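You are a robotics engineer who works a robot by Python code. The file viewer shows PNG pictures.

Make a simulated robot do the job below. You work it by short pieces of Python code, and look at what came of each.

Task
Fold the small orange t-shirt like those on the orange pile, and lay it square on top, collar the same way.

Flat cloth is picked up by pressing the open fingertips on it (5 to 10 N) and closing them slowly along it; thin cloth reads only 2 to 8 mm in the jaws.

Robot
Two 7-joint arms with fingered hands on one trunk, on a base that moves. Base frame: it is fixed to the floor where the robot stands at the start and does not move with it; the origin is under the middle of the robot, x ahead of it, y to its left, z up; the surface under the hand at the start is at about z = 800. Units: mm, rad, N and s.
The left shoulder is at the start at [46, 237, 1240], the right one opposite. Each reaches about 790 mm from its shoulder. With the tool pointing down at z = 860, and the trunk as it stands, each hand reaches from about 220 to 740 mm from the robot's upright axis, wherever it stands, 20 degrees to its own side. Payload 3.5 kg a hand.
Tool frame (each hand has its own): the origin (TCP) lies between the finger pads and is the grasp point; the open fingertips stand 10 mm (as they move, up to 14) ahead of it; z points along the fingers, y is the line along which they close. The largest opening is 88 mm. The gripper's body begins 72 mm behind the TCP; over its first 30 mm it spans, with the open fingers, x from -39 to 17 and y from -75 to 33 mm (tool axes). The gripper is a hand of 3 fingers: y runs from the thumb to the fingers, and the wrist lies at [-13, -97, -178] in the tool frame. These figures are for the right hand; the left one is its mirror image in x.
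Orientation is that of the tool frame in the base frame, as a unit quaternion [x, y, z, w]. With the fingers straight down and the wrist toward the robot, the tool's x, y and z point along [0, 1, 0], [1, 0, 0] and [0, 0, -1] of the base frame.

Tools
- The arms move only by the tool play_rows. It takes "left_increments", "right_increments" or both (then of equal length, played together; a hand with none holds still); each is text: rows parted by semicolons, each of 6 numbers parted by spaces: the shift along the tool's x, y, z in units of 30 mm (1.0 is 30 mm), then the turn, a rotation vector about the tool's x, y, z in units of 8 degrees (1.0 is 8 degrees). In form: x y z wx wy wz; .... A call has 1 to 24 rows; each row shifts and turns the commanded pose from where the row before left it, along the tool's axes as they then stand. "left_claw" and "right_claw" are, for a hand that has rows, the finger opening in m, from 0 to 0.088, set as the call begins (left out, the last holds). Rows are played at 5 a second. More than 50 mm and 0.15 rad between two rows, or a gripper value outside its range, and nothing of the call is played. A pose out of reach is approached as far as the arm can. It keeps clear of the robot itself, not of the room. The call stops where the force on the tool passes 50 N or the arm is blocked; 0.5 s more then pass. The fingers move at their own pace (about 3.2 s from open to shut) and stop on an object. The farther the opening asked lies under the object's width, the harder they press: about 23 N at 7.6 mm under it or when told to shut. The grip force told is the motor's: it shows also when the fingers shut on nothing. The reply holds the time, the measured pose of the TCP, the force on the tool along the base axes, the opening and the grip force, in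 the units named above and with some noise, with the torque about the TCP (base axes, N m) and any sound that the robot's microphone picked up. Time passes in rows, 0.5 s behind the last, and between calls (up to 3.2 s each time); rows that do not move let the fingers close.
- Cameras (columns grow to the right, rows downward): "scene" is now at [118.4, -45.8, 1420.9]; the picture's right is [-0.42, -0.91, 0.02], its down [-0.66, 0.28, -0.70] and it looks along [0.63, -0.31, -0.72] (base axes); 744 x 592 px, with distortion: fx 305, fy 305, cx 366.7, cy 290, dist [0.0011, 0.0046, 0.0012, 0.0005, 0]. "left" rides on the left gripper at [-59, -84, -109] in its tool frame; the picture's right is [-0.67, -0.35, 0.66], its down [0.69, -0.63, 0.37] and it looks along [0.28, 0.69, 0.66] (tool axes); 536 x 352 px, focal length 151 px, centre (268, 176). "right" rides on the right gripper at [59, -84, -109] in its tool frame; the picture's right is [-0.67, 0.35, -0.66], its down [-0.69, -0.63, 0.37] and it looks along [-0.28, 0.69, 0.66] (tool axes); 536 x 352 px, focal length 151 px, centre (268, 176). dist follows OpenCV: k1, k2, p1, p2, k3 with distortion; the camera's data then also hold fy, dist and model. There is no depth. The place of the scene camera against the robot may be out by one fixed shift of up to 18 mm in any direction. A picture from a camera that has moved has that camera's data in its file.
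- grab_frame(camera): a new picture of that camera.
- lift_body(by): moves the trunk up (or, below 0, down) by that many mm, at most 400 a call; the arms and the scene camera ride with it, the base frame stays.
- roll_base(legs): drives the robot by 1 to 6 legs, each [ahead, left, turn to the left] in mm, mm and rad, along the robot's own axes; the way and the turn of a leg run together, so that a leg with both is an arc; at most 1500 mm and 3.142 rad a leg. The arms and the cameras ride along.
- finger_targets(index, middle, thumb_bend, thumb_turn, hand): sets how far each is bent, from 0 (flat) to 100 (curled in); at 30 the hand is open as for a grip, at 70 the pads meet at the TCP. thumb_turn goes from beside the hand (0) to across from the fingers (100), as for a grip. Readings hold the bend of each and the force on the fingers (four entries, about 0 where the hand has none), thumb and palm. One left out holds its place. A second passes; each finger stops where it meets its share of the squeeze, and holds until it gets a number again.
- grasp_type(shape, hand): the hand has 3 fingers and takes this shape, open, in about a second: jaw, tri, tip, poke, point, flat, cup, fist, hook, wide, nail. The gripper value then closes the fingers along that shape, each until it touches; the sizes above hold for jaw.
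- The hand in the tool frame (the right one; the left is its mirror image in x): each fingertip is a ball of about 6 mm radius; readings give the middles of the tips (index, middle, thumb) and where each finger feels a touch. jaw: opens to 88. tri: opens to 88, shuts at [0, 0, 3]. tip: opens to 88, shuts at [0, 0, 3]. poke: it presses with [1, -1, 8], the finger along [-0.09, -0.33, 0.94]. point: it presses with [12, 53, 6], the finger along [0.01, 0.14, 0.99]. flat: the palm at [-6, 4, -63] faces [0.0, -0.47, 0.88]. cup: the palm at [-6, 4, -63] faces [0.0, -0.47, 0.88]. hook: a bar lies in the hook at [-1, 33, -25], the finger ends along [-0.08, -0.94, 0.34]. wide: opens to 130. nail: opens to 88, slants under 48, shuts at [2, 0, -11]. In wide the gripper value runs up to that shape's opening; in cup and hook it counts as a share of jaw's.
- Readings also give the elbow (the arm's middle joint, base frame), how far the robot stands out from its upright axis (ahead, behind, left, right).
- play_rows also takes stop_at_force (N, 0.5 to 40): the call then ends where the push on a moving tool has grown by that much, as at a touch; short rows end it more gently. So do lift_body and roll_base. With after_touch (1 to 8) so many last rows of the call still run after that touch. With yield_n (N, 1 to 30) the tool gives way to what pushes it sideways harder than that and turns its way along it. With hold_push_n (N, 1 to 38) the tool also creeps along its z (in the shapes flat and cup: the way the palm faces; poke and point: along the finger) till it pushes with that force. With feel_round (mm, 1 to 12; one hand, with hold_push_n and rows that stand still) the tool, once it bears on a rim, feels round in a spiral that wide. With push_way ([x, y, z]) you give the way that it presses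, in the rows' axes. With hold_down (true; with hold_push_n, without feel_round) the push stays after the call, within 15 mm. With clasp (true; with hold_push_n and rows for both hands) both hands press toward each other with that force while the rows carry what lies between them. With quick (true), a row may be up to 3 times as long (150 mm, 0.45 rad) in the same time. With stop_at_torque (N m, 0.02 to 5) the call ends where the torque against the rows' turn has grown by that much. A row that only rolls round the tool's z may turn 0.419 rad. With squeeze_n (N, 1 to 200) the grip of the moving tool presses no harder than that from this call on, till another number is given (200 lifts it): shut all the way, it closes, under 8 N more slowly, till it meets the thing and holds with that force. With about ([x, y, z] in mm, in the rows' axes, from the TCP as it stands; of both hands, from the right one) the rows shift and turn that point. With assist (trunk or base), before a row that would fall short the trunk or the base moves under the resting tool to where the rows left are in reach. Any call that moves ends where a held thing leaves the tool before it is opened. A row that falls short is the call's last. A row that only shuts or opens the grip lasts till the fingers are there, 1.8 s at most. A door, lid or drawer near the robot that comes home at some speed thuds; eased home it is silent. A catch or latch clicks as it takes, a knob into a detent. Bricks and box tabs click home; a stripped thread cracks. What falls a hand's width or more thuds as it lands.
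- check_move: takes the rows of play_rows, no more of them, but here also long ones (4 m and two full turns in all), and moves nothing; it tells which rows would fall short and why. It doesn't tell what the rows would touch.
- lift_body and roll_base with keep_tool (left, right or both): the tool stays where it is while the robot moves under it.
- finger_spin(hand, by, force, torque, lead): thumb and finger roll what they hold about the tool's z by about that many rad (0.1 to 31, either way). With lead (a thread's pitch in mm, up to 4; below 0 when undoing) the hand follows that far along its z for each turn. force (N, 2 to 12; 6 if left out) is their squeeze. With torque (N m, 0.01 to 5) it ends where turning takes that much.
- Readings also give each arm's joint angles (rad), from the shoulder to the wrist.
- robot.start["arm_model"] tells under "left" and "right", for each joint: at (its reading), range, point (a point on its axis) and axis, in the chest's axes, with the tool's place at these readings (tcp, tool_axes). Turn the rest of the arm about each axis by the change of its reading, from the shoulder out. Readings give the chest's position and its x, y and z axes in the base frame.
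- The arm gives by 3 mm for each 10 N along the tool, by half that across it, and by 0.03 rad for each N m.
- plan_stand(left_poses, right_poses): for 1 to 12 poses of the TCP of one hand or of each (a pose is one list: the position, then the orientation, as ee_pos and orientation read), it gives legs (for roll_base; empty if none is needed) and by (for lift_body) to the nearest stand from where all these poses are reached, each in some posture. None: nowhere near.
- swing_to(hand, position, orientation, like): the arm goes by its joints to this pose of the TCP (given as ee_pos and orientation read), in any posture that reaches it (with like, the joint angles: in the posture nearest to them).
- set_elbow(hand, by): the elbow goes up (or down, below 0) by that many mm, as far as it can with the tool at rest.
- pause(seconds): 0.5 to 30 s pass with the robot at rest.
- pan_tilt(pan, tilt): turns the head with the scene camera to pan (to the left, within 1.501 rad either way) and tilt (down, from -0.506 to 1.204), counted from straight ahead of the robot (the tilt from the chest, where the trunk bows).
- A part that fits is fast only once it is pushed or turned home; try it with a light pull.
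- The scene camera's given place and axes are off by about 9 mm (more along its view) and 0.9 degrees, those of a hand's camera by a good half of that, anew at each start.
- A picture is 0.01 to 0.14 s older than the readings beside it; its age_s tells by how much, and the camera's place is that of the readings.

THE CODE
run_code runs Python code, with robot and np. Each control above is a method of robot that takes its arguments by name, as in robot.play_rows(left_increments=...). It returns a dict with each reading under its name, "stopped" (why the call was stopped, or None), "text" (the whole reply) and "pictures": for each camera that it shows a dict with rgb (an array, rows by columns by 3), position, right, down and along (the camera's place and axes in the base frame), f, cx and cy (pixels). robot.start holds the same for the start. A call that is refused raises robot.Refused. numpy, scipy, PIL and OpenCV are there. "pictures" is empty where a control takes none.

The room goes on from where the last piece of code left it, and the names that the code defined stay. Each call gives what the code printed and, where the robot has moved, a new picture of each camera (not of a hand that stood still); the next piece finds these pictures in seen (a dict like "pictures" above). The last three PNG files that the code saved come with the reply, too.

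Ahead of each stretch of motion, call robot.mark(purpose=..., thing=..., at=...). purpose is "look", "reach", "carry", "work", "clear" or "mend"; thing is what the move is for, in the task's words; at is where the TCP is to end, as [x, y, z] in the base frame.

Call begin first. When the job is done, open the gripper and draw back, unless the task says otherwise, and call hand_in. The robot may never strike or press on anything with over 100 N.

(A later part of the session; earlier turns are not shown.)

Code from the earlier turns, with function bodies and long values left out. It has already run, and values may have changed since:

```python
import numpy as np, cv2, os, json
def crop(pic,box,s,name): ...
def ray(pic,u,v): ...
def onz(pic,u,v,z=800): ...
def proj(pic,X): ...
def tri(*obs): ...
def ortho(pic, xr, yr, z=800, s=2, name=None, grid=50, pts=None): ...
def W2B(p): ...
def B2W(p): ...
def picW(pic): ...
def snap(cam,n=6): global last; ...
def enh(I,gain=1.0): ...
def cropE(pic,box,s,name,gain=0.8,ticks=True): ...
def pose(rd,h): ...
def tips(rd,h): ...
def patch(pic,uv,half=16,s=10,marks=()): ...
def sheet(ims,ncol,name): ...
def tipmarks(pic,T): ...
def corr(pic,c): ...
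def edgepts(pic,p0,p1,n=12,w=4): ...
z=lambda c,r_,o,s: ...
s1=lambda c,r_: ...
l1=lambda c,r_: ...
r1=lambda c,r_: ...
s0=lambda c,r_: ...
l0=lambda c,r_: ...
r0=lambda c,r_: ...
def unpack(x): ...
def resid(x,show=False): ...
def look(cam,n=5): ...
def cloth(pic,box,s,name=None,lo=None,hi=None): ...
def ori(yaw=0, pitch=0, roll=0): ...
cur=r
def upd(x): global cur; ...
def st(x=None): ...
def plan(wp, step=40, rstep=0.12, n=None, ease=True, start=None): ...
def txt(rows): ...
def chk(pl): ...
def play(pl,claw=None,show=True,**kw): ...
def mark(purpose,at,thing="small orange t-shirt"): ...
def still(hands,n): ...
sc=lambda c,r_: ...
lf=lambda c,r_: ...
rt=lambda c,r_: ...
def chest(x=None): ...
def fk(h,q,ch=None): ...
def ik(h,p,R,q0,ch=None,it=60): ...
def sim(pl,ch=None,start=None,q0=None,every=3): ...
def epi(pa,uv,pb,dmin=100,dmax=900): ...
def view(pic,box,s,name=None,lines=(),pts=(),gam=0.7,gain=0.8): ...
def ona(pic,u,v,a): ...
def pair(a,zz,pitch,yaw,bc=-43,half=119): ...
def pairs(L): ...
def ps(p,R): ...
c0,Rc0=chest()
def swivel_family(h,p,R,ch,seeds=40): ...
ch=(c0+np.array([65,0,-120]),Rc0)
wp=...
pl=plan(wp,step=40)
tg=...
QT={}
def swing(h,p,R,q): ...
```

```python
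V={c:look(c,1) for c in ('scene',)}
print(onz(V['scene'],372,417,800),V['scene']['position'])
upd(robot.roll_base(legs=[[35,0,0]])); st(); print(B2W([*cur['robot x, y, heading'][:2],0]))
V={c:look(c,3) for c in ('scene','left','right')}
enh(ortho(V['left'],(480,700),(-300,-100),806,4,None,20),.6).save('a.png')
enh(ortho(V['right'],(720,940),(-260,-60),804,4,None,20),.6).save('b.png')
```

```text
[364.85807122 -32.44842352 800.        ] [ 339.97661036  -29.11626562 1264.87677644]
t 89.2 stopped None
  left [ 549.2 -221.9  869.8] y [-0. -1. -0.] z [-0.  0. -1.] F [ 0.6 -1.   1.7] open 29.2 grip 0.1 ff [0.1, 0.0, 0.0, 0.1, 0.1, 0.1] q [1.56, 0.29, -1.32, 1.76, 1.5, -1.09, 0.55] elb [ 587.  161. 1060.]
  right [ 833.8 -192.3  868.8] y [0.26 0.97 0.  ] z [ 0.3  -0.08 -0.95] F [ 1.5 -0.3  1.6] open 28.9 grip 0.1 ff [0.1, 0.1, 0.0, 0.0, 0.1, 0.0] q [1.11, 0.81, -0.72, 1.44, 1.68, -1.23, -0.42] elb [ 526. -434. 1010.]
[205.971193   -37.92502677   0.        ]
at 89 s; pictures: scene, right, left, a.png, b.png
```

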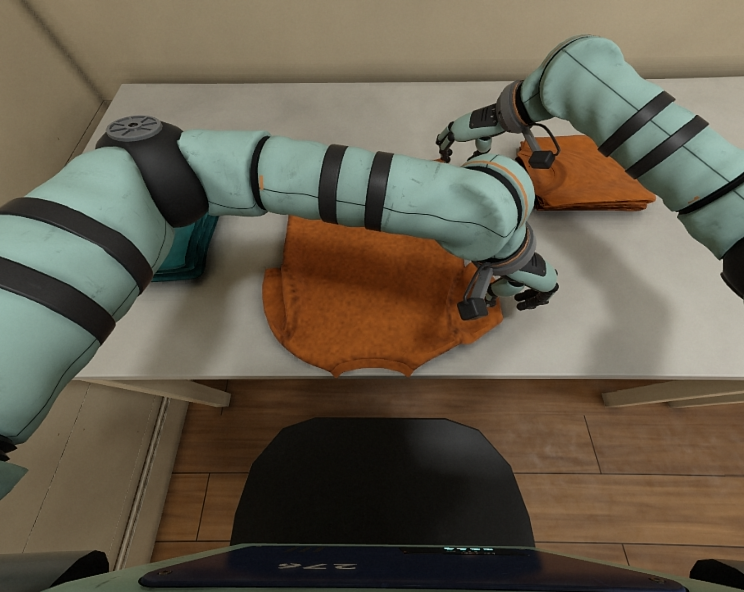

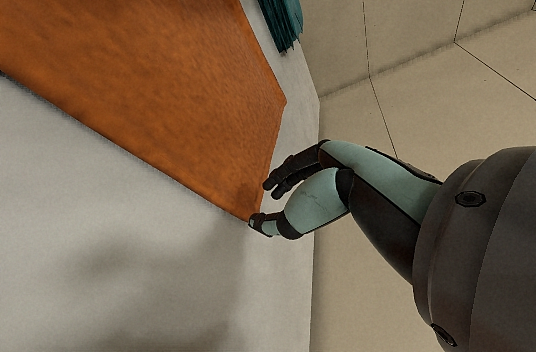

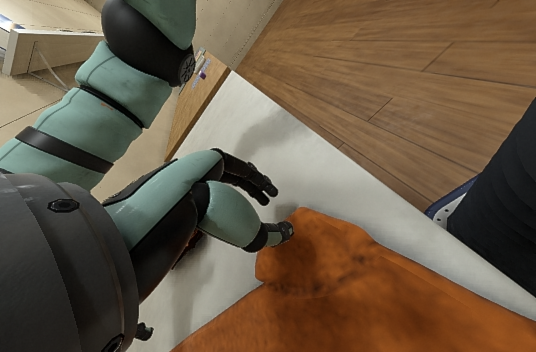

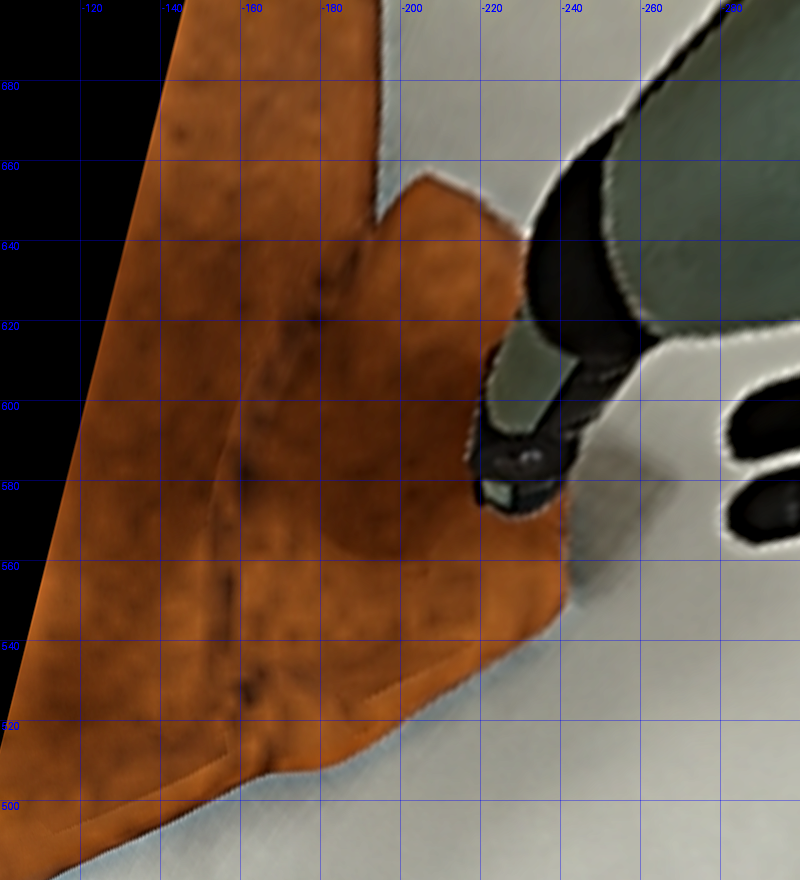

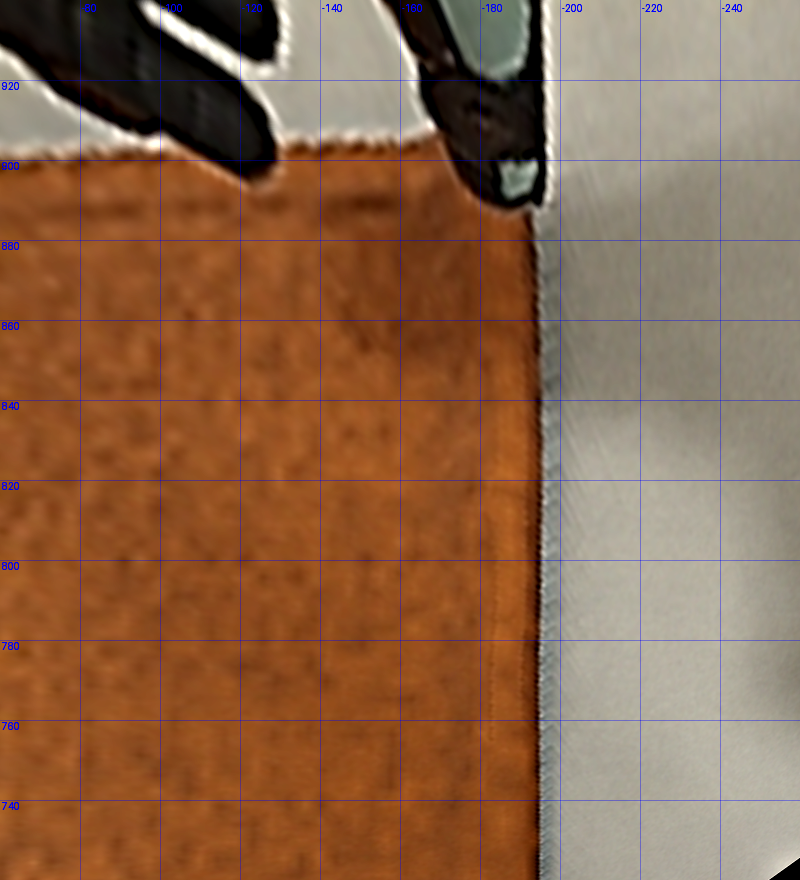

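```python
GL=[572,-229,822]; GR=[864,-186,822]
wp={'left':[(GL,ori(-90)),([572,-200,865],ori(-90)),([572,-124,885],ori(-90,5)),([572,-55,855],ori(-90,12)),([572,-19,822],ori(-90,15))],
    'right':[(GR,ori(78,0,-16)),([864,-168,845],ori(78,0,-18)),([864,-124,856],ori(78,-6,-22)),([864,-85,840],ori(78,-14,-26)),([864,-64,820],ori(78,-20,-28))]}
pl=plan(wp,step=25); x=chk(pl); sim(pl,every=4)
if 'every row is in reach' in x['text']:
    mark('reach',[864,-186,810])
    play(plan({'left':[([570,-229,845],ori(-90)),(GL,ori(-90))],'right':[([860,-187,845],ori(78,0,-16)),(GR,ori(78,0,-16))]},step=20),claw={'left':32,'right':32},show=False)
    play(still(['left','right'],7),hold_push_n=6)
    print(cur['text'])
    V={c:look(c,2) for c in ('left','right')}
    sheet([view(V['left'],(200,130,340,270),5,gam=.7),view(V['right'],(196,130,336,270),5,gam=.7)],2,'a.png')
```

```text
14 rows: every row is in reach
left fingertips at the last pose, as now bent (base frame): [[551.0, -139.0, 824.0], [564.0, -141.0, 825.0], [563.0, -101.0, 815.0]]
right fingertips at the last pose, as now bent (base frame): [[841.0, -199.0, 810.0], [853.0, -201.0, 816.0], [831.0, -235.0, 827.0]]
left 0 [ 556. -226.  851.] q [ 1.52  0.26 -1.34  1.69  1.49 -1.06  0.48] margin 0.66 elb [ 586.  157. 1046.] wr [ 569. -129. 1029.] 
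left 4 [ 572. -200.  865.] q [ 1.52  0.35 -1.32  1.75  1.54 -1.06  0.44] margin 0.75 elb [ 591.  184. 1055.] wr [ 585. -103. 1043.] 
left 8 [ 572. -108.  883.] q [ 1.38  0.7  -1.24  2.06  1.54 -0.97  0.33] margin 0.45 elb [ 572.  295. 1050.] wr [ 585.    8. 1048.] 
left 12 [572. -27. 831.] q [ 1.08  0.96 -1.19  2.14  1.58 -0.72 -0.14] margin 0.37 elb [ 506.  385. 1014.] wr [585. 111. 980.] 
left 13 [572. -19. 822.] q [ 1.04  0.98 -1.19  2.13  1.61 -0.69 -0.21] margin 0.38 elb [ 498.  391. 1010.] wr [585. 121. 969.] 
right 0 [ 843. -192.  852.] q [ 1.11  0.76 -0.72  1.34  1.69 -1.21 -0.51] margin 1.16 elb [ 533. -422. 1002.] wr [ 779. -276. 1025.] 
right 4 [ 864. -168.  845.] q [ 1.17  0.66 -0.74  1.18  1.7  -1.2  -0.62] margin 1.06 elb [ 549. -390. 1002.] wr [ 802. -254. 1018.] 
right 8 [ 864. -115.  855.] q [ 1.28  0.57 -0.86  1.2   1.5  -1.24 -0.42] margin 0.97 elb [ 568. -353. 1017.] wr [ 793. -175. 1035.] 
right 12 [864. -69. 826.] q [ 1.37  0.38 -0.99  1.05  1.33 -1.27 -0.34] margin 0.78 elb [ 579. -292. 1020.] wr [ 786.  -93. 1012.] 
right 13 [864. -64. 820.] q [ 1.37  0.36 -1.01  1.02  1.31 -1.28 -0.34] margin 0.76 elb [ 580. -283. 1019.] wr [ 786.  -84. 1006.] 
t 92.9 stopped None
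  left [ 571.2 -228.7  813.7] y [-0. -1. -0.] z [-0.  0. -1.] F [-0.4 -0.4  2.4] open 32.3 grip 0.0 ff [0.0, 0.1, 0.1, 0.0, 0.1, 0.0] q [1.45, 0.23, -1.36, 1.59, 1.45, -1.0, 0.37] elb [ 576.  154. 1024.]
  right [ 865.  -186.6  814.4] y [0.2  0.98 0.  ] z [ 0.27 -0.06 -0.96] F [2.1 0.8 1.8] open 32.0 grip 0.1 ff [0.0, 0.1, 0.1, 0.1, 0.0, 0.0] q [1.13, 0.64, -0.72, 1.09, 1.74, -1.2, -0.73] elb [ 541. -388.  992.]
   ["left joints allow a turn about the tool's z of: [1.396, -1.745]", "right joints allow a turn about the tool's z of: [1.396, -0.698]"]
time_s: 92.9
left_ee_pos: [521.7, -326.2, 813.7]
left_orientation: [0.996, -0.09, 0.0, -0.001]
left_wrist_force: [-0.5, -0.3, 2.4]
left_mean force: [-0.09, -0.5, 0.96]
left_moment: [0.24, -0.16, 0.06]
left_opening: 32.3
left_finger_force: 0.0
left_shape: jaw
left_bend: [56.0, 56.0, 55.0, 100.0]
left_finger forces: [0.0, 0.1, 0.1, 0.0, 0.1, 0.0]
left_fingertips: [[-5.8, 21.9, 2.3], [8.9, 21.5, 3.1], [-0.3, -23.2, 1.8]]
left_joint angles: [1.452, 0.23, -1.365, 1.592, 1.452, -1.002, 0.372]
left_elbow: [594.0, 50.0, 1024.0]
right_ee_pos: [818.3, -336.8, 814.4]
right_orientation: [0.189, 0.972, -0.026, 0.137]
right_wrist_force: [2.2, 0.4, 1.8]
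right_mean force: [1.86, 0.57, 1.37]
right_moment: [0.1, 0.37, 0.3]
right_opening: 32.0
right_finger_force: 0.1
right_shape: jaw
right_bend: [55.0, 56.0, 56.0, 100.0]
right_finger forces: [0.0, 0.1, 0.1, 0.1, 0.0, 0.0]
right_fingertips: [[5.4, 21.7, 2.7], [-8.6, 22.3, 3.4], [0.3, -21.9, 1.7]]
right_joint angles: [1.134, 0.641, -0.716, 1.094, 1.737, -1.201, -0.728]
right_elbow: [464.0, -478.0, 991.9]
left joints allow a turn about the tool's z of: [1.396, -1.745]
right joints allow a turn about the tool's z of: [1.396, -0.698]
trunk travel left (down, up): [-192.0, 263.0]
robot x, y, heading: [195.9, -73.7, -0.18]
stands out: [680.0, 260.0, 300.0, 420.0]
chest position: [222.4, -83.2, 1112.8]
chest axes: [[0.9667, -0.1761, -0.1858], [0.1794, 0.9838, 0.001], [0.1826, -0.0343, 0.9826]]
head pan, tilt: [0.0, 0.949]
at 93 s; pictures: scene, right, left, a.png
```

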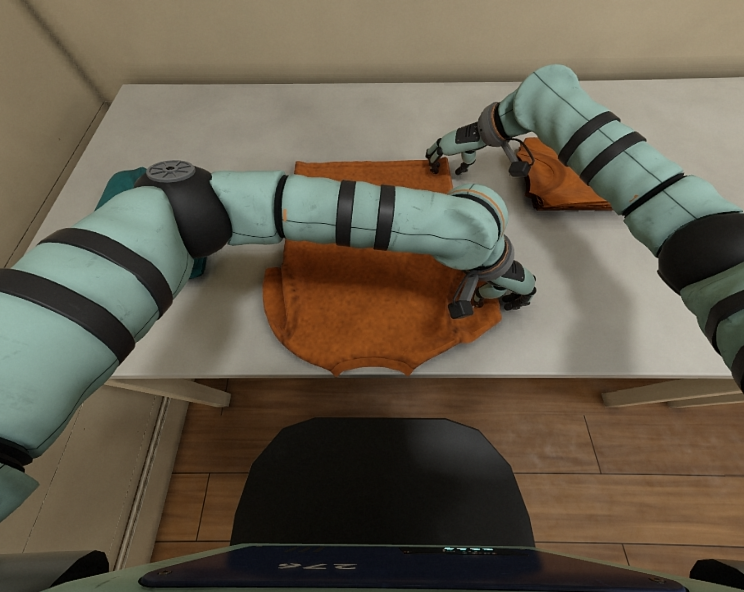

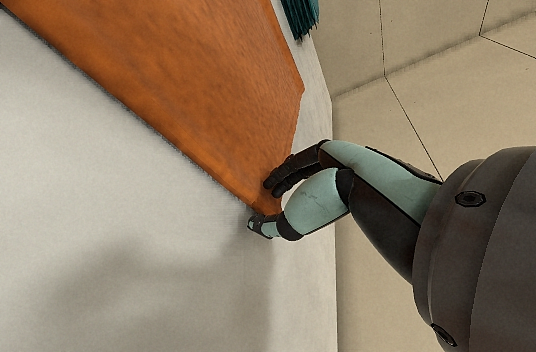

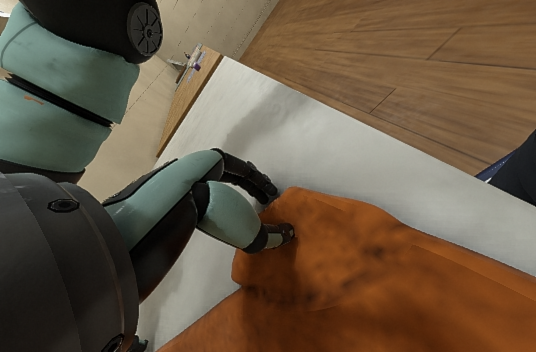

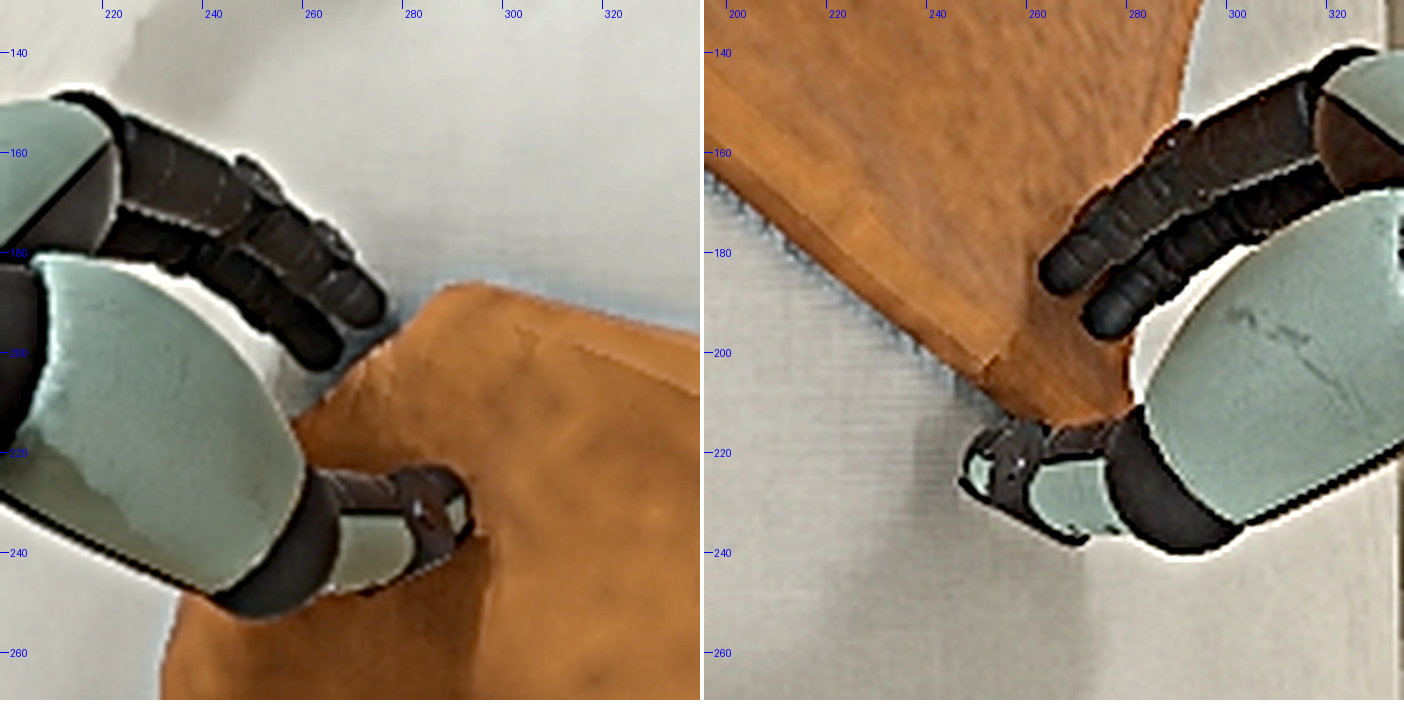

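```python
play(still(['left','right'],8),hold_push_n=6)
print([l for l in cur['text'].split('\n') if 'force' in l or 'touch' in l])
```

```text
t 94.7 stopped None
  left [ 570.8 -228.7  812.4] y [-0. -1. -0.] z [-0.  0. -1.] F [-1.4 -1.5  6.4] open 32.6 grip 0.1 ff [0.0, 0.0, 0.1, 0.0, 0.0, 0.1] q [1.45, 0.23, -1.37, 1.58, 1.45, -1.0, 0.37] elb [ 576.  154. 1023.]
  right [ 865.8 -186.2  813. ] y [0.21 0.98 0.01] z [ 0.27 -0.05 -0.96] F [1.3 0.6 6.7] open 30.9 grip 0.0 ff [0.0, 0.0, 0.0, 0.0, 0.0, 0.1] q [1.14, 0.63, -0.71, 1.08, 1.74, -1.2, -0.74] elb [ 542. -386.  992.]
   ["left joints allow a turn about the tool's z of: [1.222, -1.92]", "right joints allow a turn about the tool's z of: [1.396, -0.524]"]
['left_wrist_force: [-1.6, -1.2, 6.4]', 'left_mean force: [-1.55, -0.71, 4.57]', 'left_finger_force: 0.1', 'left_finger forces: [0.0, 0.0, 0.1, 0.0, 0.0, 0.1]', 'right_wrist_force: [1.4, 0.4, 6.7]', 'right_mean force: [1.67, 0.29, 4.95]', 'right_finger_force: 0.0', 'right_finger forces: [0.0, 0.0, 0.0, 0.0, 0.0, 0.1]']
at 95 s; pictures: scene
```

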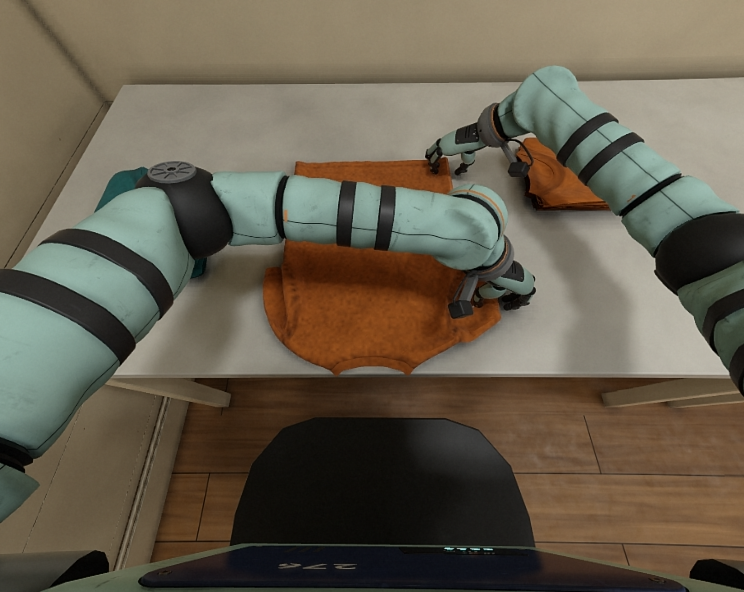

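```python
rl=np.zeros((9,6)); rr=np.zeros((9,6)); rl[:6,1]=-1/30; rr[:6,1]=1/30
play({'left':rl,'right':rr},claw={'left':0,'right':0},hold_push_n=6)
V={c:look(c,2) for c in ('left','right')}
sheet([view(V['left'],(200,130,340,270),5,gam=.7),view(V['right'],(196,130,336,270),5,gam=.7)],2,'a.png')
```

```text
t 97.0 stopped None
  left [ 570.9 -222.4  813.1] y [-0. -1. -0.] z [-0.  0. -1.] F [-0.2  1.3  4.3] open 0.0 grip 23.3 ff [0.1, 0.1, 0.1, 0.0, 0.1, 0.0] q [1.45, 0.25, -1.37, 1.61, 1.45, -1.0, 0.37] elb [ 576.  160. 1023.]
  right [ 867.5 -180.   812.4] y [0.21 0.98 0.  ] z [ 0.27 -0.05 -0.96] F [1.2 1.7 5.3] open 0.0 grip 23.5 ff [0.1, 0.1, 0.0, 0.1, 0.0, 0.0] q [1.14, 0.62, -0.72, 1.06, 1.73, -1.19, -0.74] elb [ 544. -382.  992.]
   ["left joints allow a turn about the tool's z of: [1.396, -1.92]", "right joints allow a turn about the tool's z of: [1.396, -0.524]"]
at 97 s; pictures: scene, right, left, a.png
```

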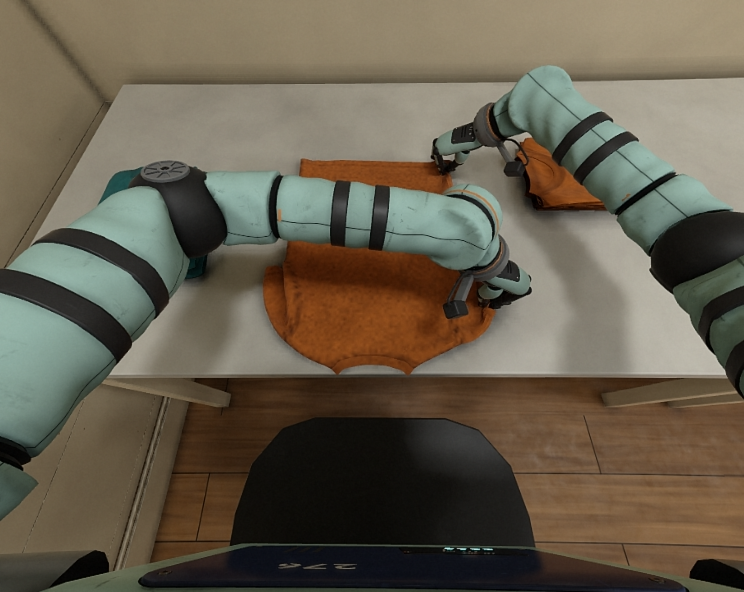

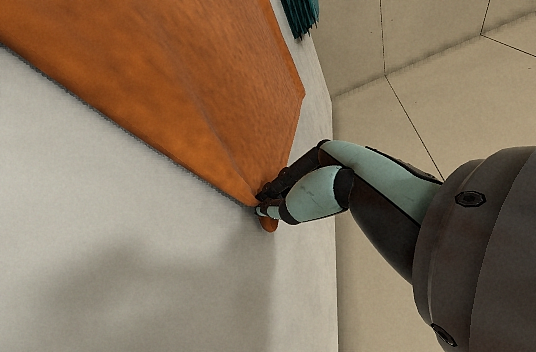

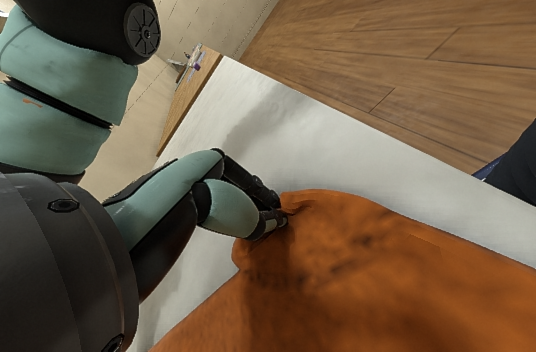

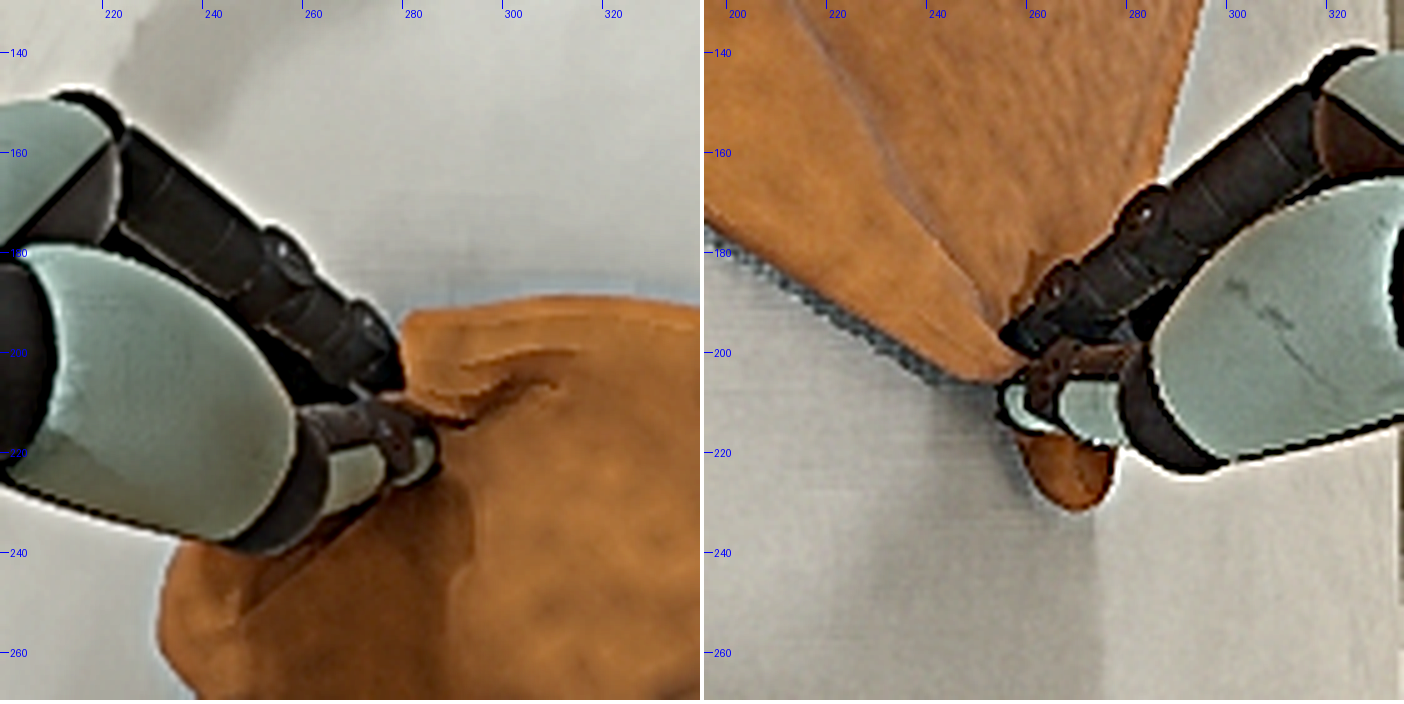

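```python
V['scene']=look('scene',3)
enh(ortho(V['scene'],(430,960),(-340,260),805,2,None,50),.6).save('a.png')
enh(ortho(V['right'],(600,960),(-260,200),805,2,None,50),.6).save('b.png')
```

```text
at 97 s; pictures: a.png, b.png
```

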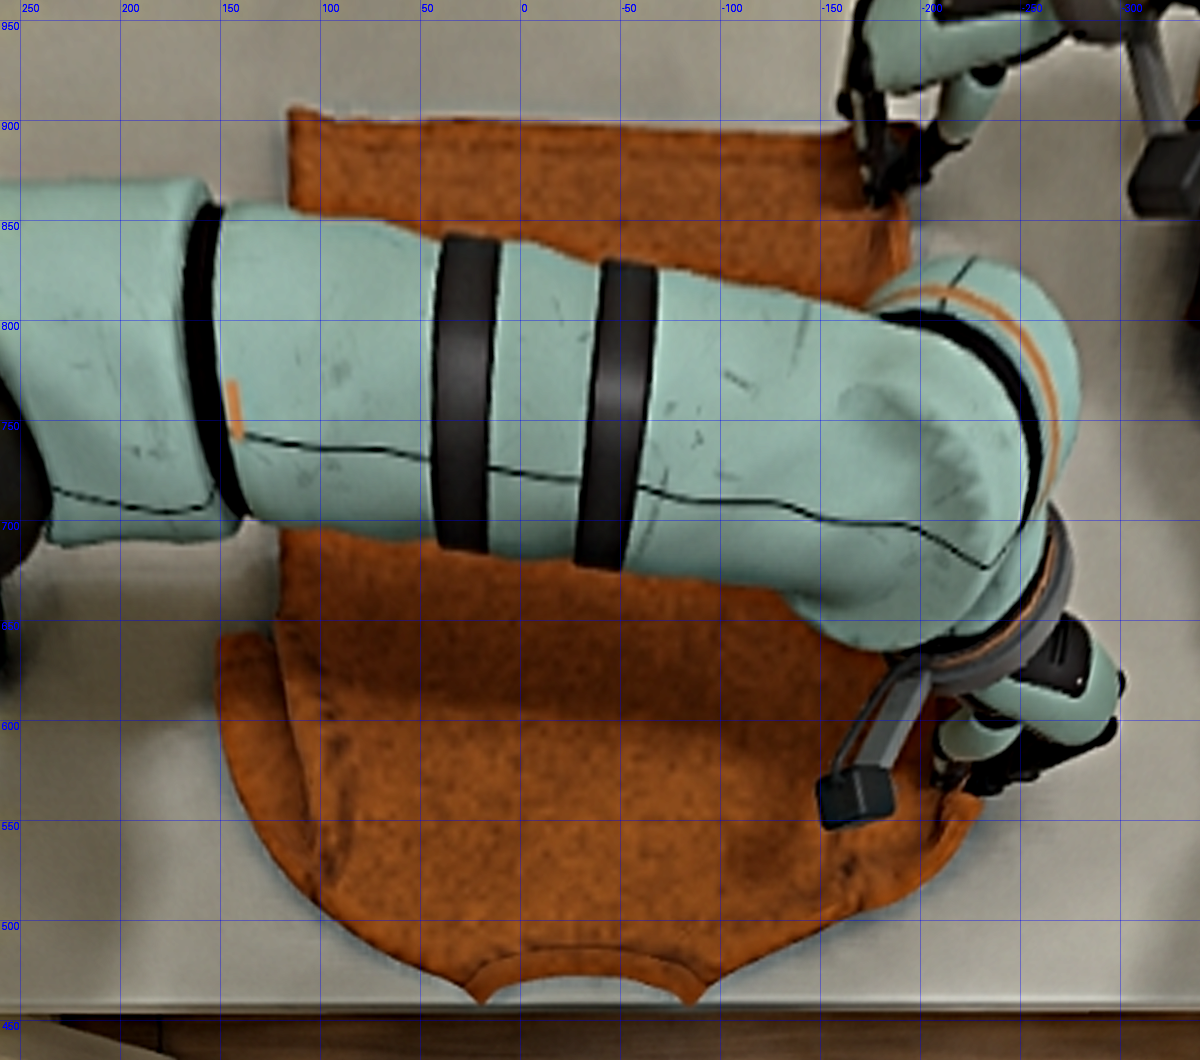

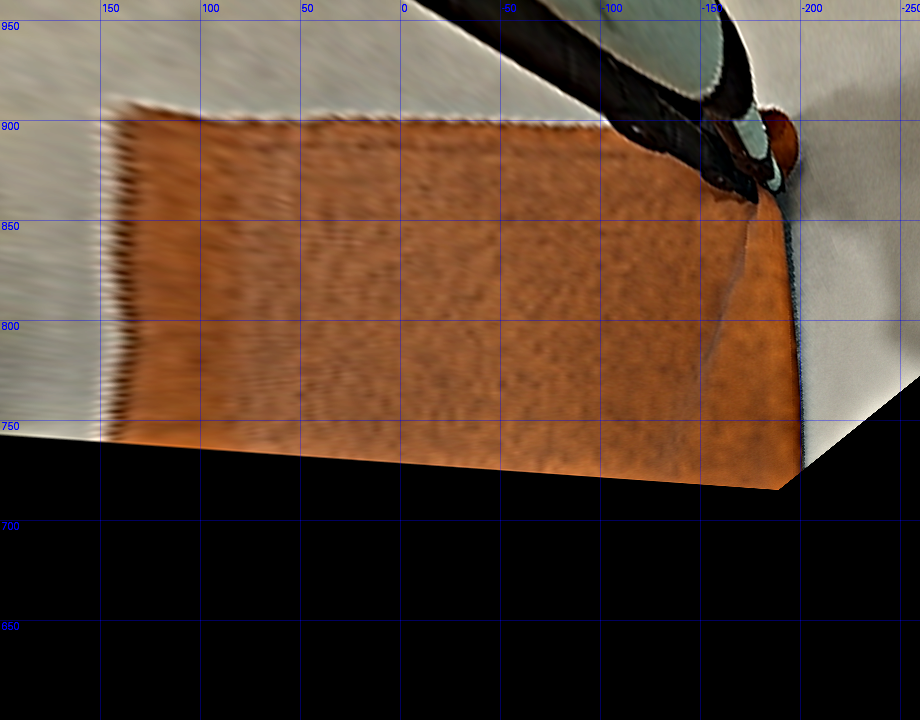

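```python
wp={'left':[([571,-200,858],ori(-90)),([573,-128,884],ori(-90,5)),([574,-65,858],ori(-90,12)),([575,-32,828],ori(-90,15))],
    'right':[([867,-170,838],ori(78,0,-18)),([867,-132,853],ori(78,-6,-22)),([868,-96,841],ori(78,-14,-26)),([868,-78,826],ori(78,-20,-28))]}
pl=plan(wp,step=20); x=chk(pl)
if 'every row is in reach' in x['text']:
    mark('work',[575,-32,828])
    play(pl)
    V={c:look(c,3) for c in ('scene','left','right')}
    enh(ortho(V['scene'],(430,960),(-240,200),808,2,None,50),.6).save('a.png')
    enh(ortho(V['right'],(650,960),(-240,100),808,3,None,50),.6).save('b.png')
    enh(ortho(V['left'],(440,750),(-240,100),808,3,None,50),.6).save('c.png')
```

```text
13 rows: every row is in reach
left fingertips at the last pose, as now bent (base frame): [[555.0, -135.0, 822.0], [569.0, -136.0, 822.0], [563.0, -125.0, 819.0]]
right fingertips at the last pose, as now bent (base frame): [[836.0, -232.0, 818.0], [851.0, -235.0, 824.0], [839.0, -239.0, 823.0]]
t 101.0 stopped None
  left [575.2 -32.6 824.6] y [ 0.01 -0.97  0.26] z [ 0.   -0.26 -0.97] F [ 0.8 -0.2  1.5] open 0.0 grip 22.8 ff [0.0, 0.0, 0.0, 0.1, 0.0, 0.0] q [1.07, 0.94, -1.2, 2.12, 1.56, -0.7, -0.14] elb [ 505.  380. 1011.]
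  right [868.2 -78.6 823.5] y [ 0.2   0.91 -0.35] z [ 0.39 -0.4  -0.83] F [0.6 0.5 1.1] open 0.0 grip 23.6 ff [0.0, 0.1, 0.1, 0.1, 0.0, 0.0] q [1.37, 0.38, -0.99, 1.04, 1.32, -1.3, -0.35] elb [ 576. -292. 1021.]
   ["left joints allow a turn about the tool's z of: [4.189, -2.094]", "right joints allow a turn about the tool's z of: [2.269, -0.524]"]
at 101 s; pictures: scene, right, left, a.png, b.png, c.png
```

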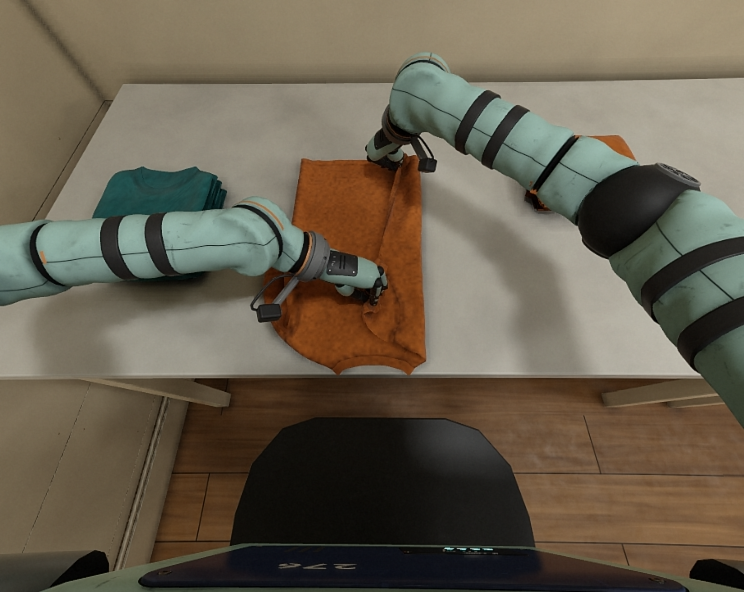

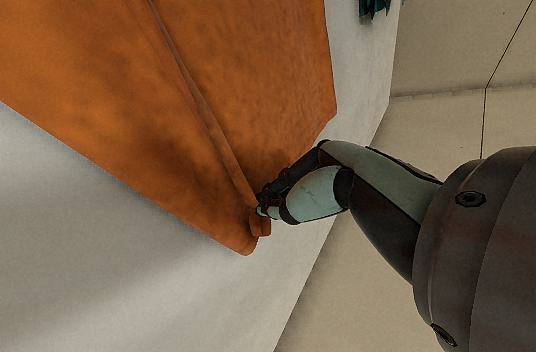

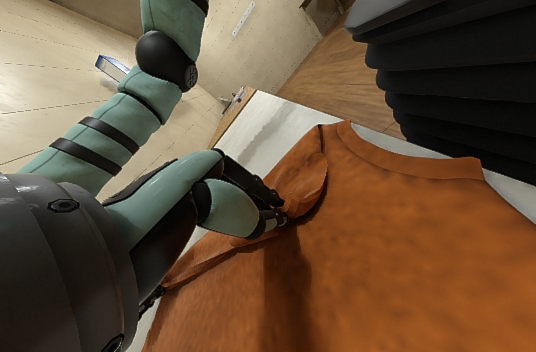

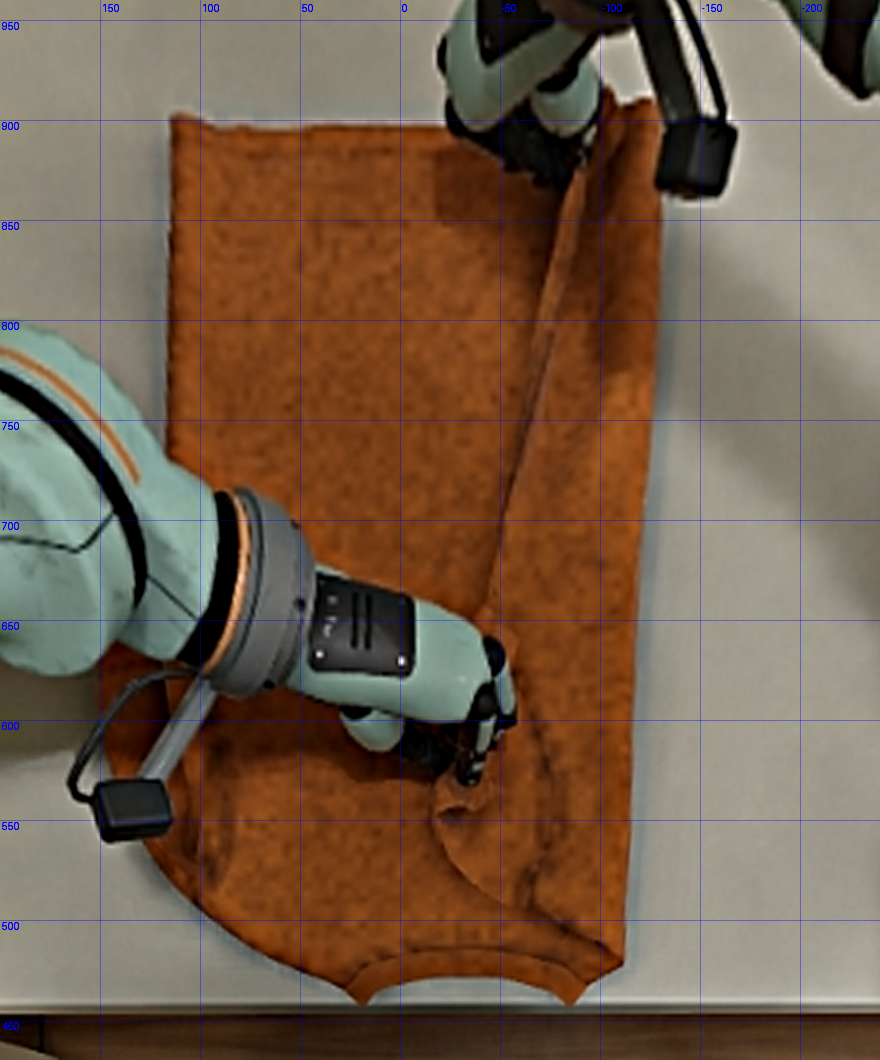

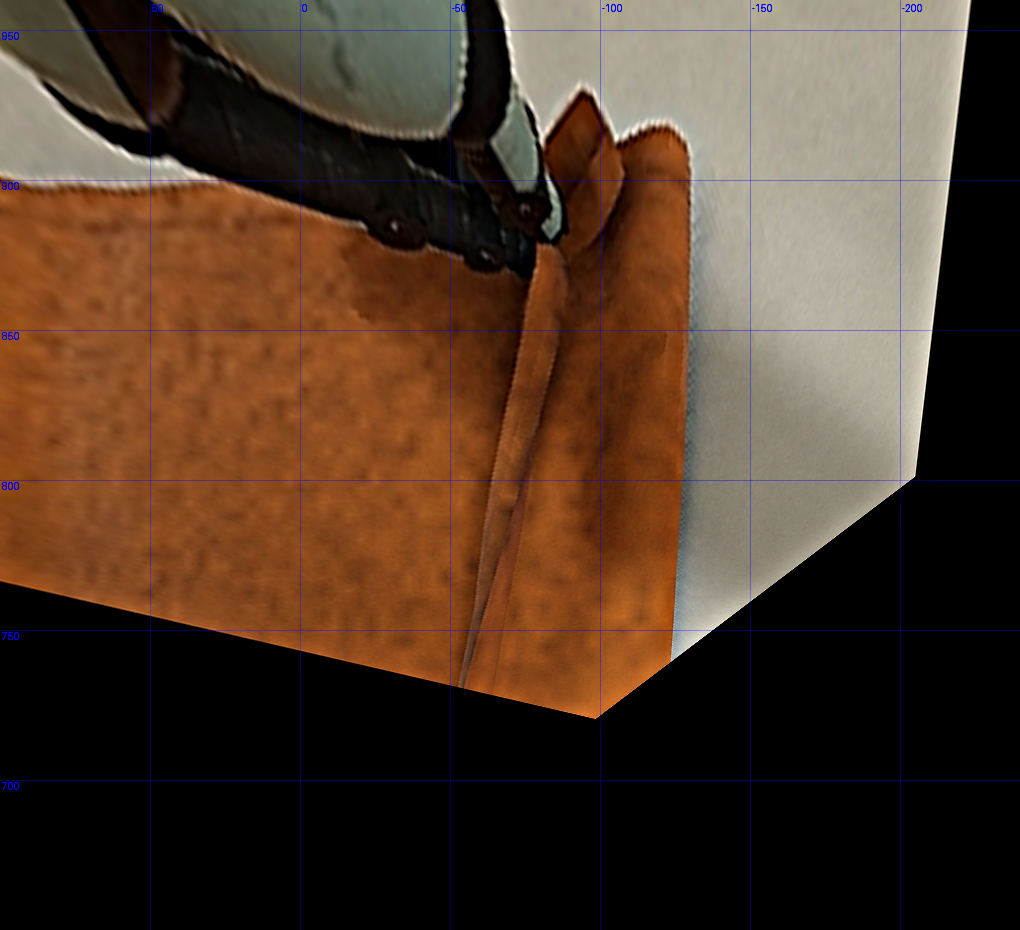

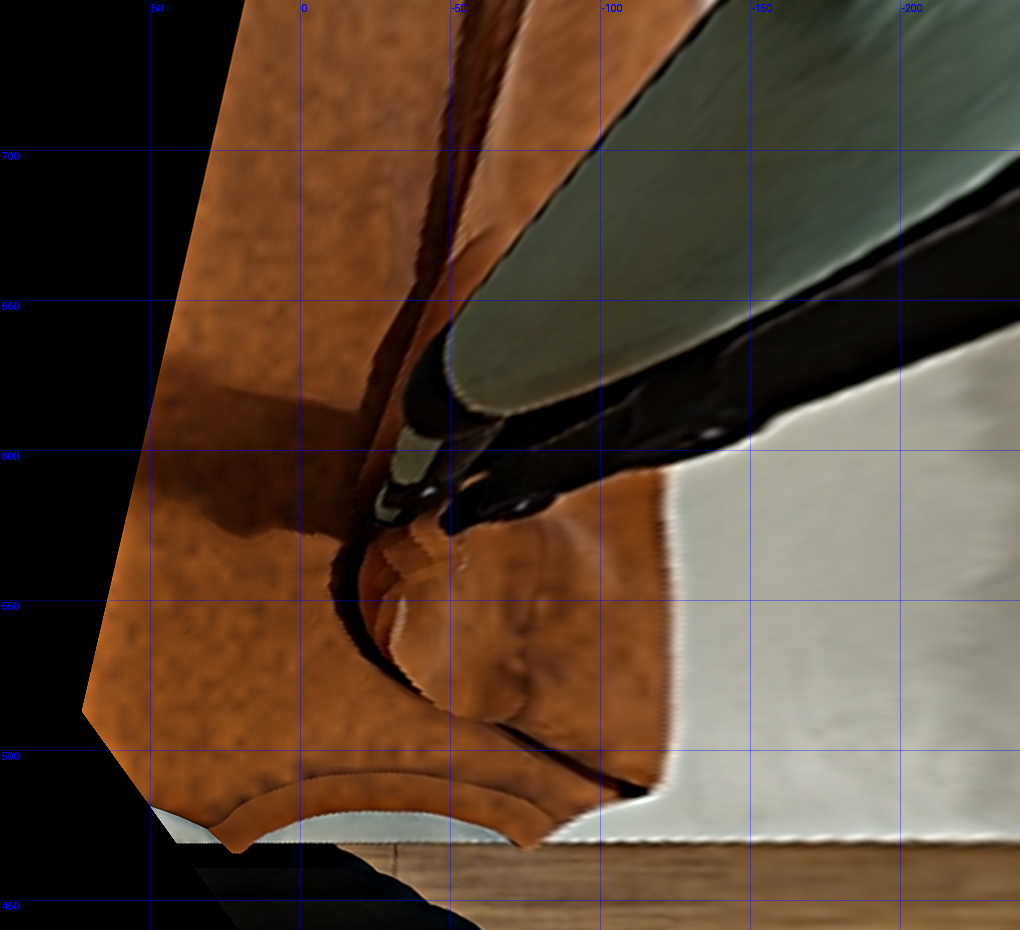

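```python
play(plan({'left':[([575,-41,825],None)],'right':[([868,-79,824],None)]},step=6,ease=False),show=False)
mark('clear',[575,-10,850])
play(still(['left','right'],1),claw={'left':30,'right':30})
V={c:look(c,2) for c in ('scene','left','right')}
sheet([view(V['left'],(200,110,360,270),4,gam=.7),view(V['right'],(176,110,336,270),4,gam=.7)],2,'b.png')
enh(ortho(V['scene'],(430,960),(-240,200),808,2,None,50),.6).save('a.png')
```

```text
t 102.9 stopped None
  left [574.7 -41.2 825.3] y [ 0.01 -0.97  0.26] z [ 0.   -0.26 -0.97] F [ 0.3 -0.1  0.9] open 29.9 grip 0.1 ff [0.1, 0.0, 0.1, 0.0, 0.1, 0.0] q [1.08, 0.92, -1.21, 2.11, 1.53, -0.7, -0.1] elb [ 509.  374. 1008.]
  right [868.3 -78.6 823.5] y [ 0.2   0.91 -0.35] z [ 0.39 -0.4  -0.83] F [0.9 0.6 1. ] open 29.6 grip 0.0 ff [0.1, 0.0, 0.0, 0.1, 0.0, 0.0] q [1.37, 0.38, -0.99, 1.04, 1.32, -1.3, -0.35] elb [ 576. -292. 1021.]
   ["left joints allow a turn about the tool's z of: [4.189, -2.094]", "right joints allow a turn about the tool's z of: [2.269, -0.524]"]
at 103 s; pictures: scene, right, left, b.png, a.png
```

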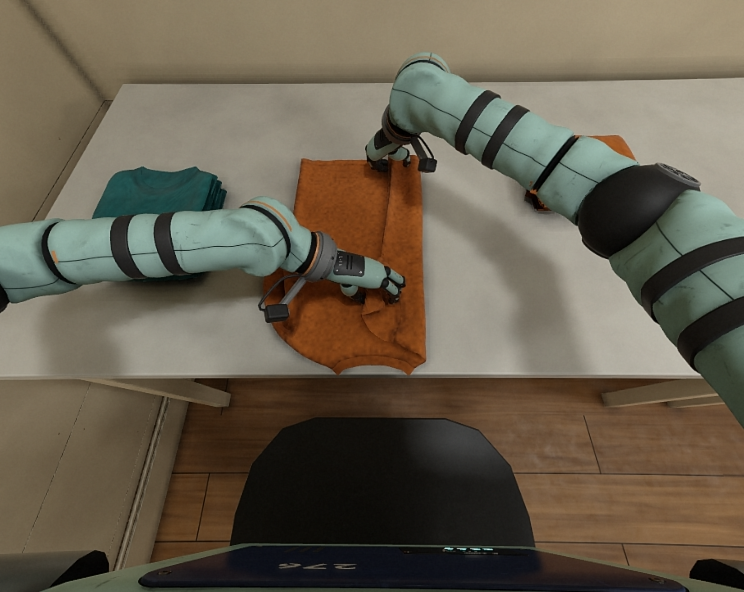

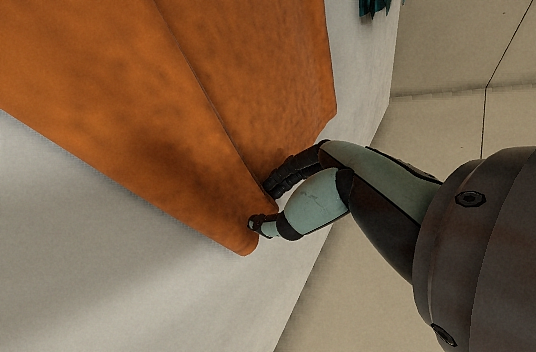

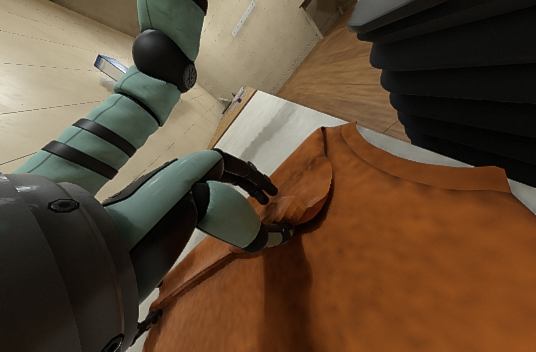

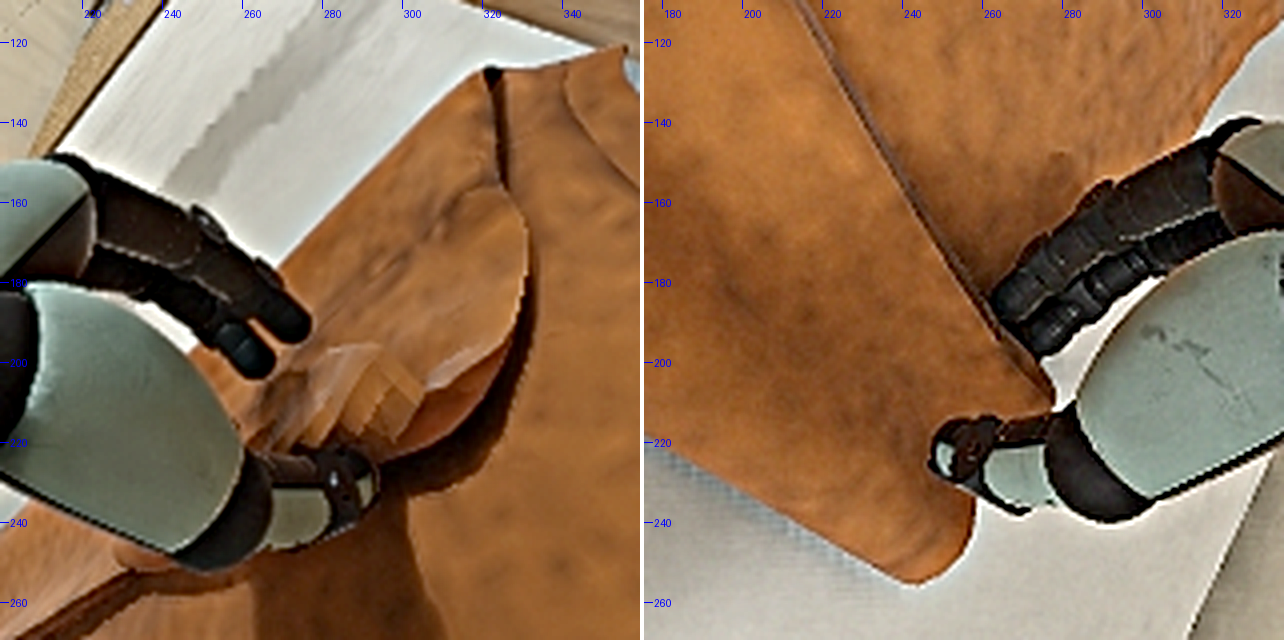

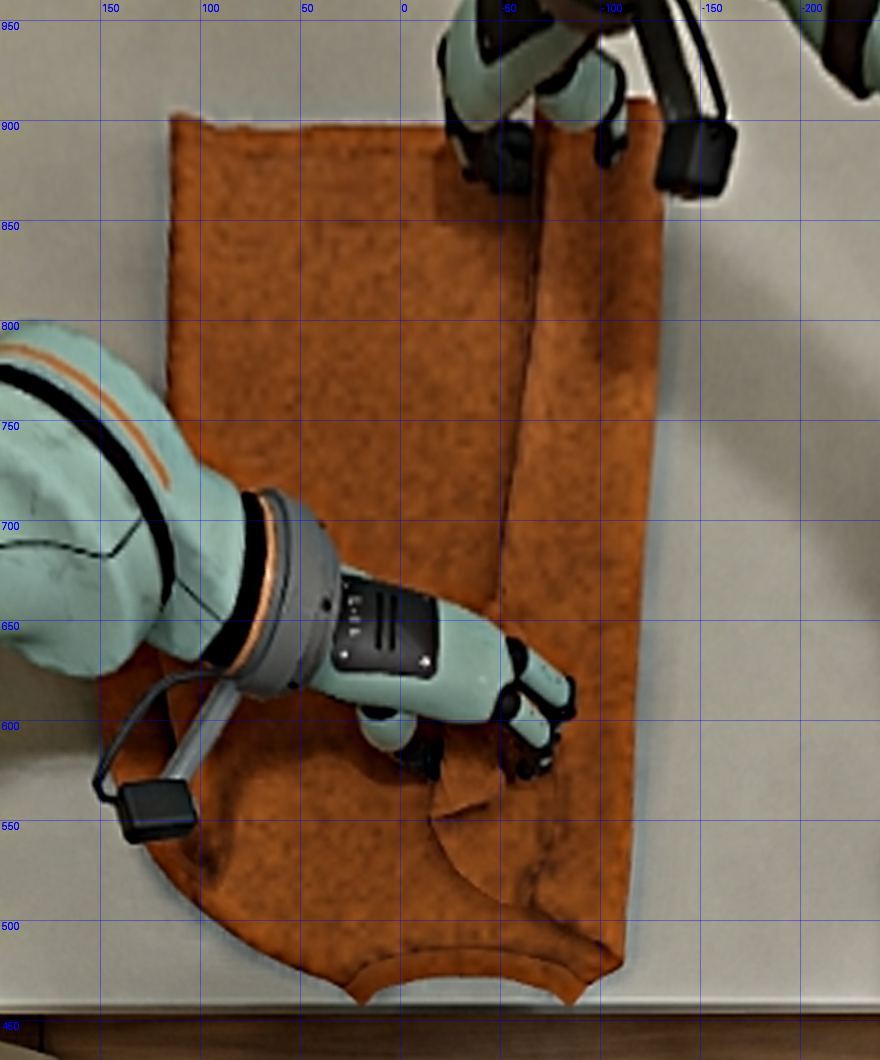

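```python
V={c:look(c,5) for c in ('scene','left')}
view(V['scene'],(345,275,435,380),9,'a.png',lines=[epi(V['left'],uv,V['scene'],80,260)[1] for uv in [(292,195),(305,207),(325,190),(323,156),(321,127)]],pts=proj(V['scene'],tips(cur,'left')))
view(V['left'],(240,110,350,250),7,'b.png')
print(tips(cur,'left').round())
```

```text
[[570. -62. 828.]
 [584. -62. 827.]
 [575. -20. 817.]]
at 103 s; pictures: a.png, b.png
```

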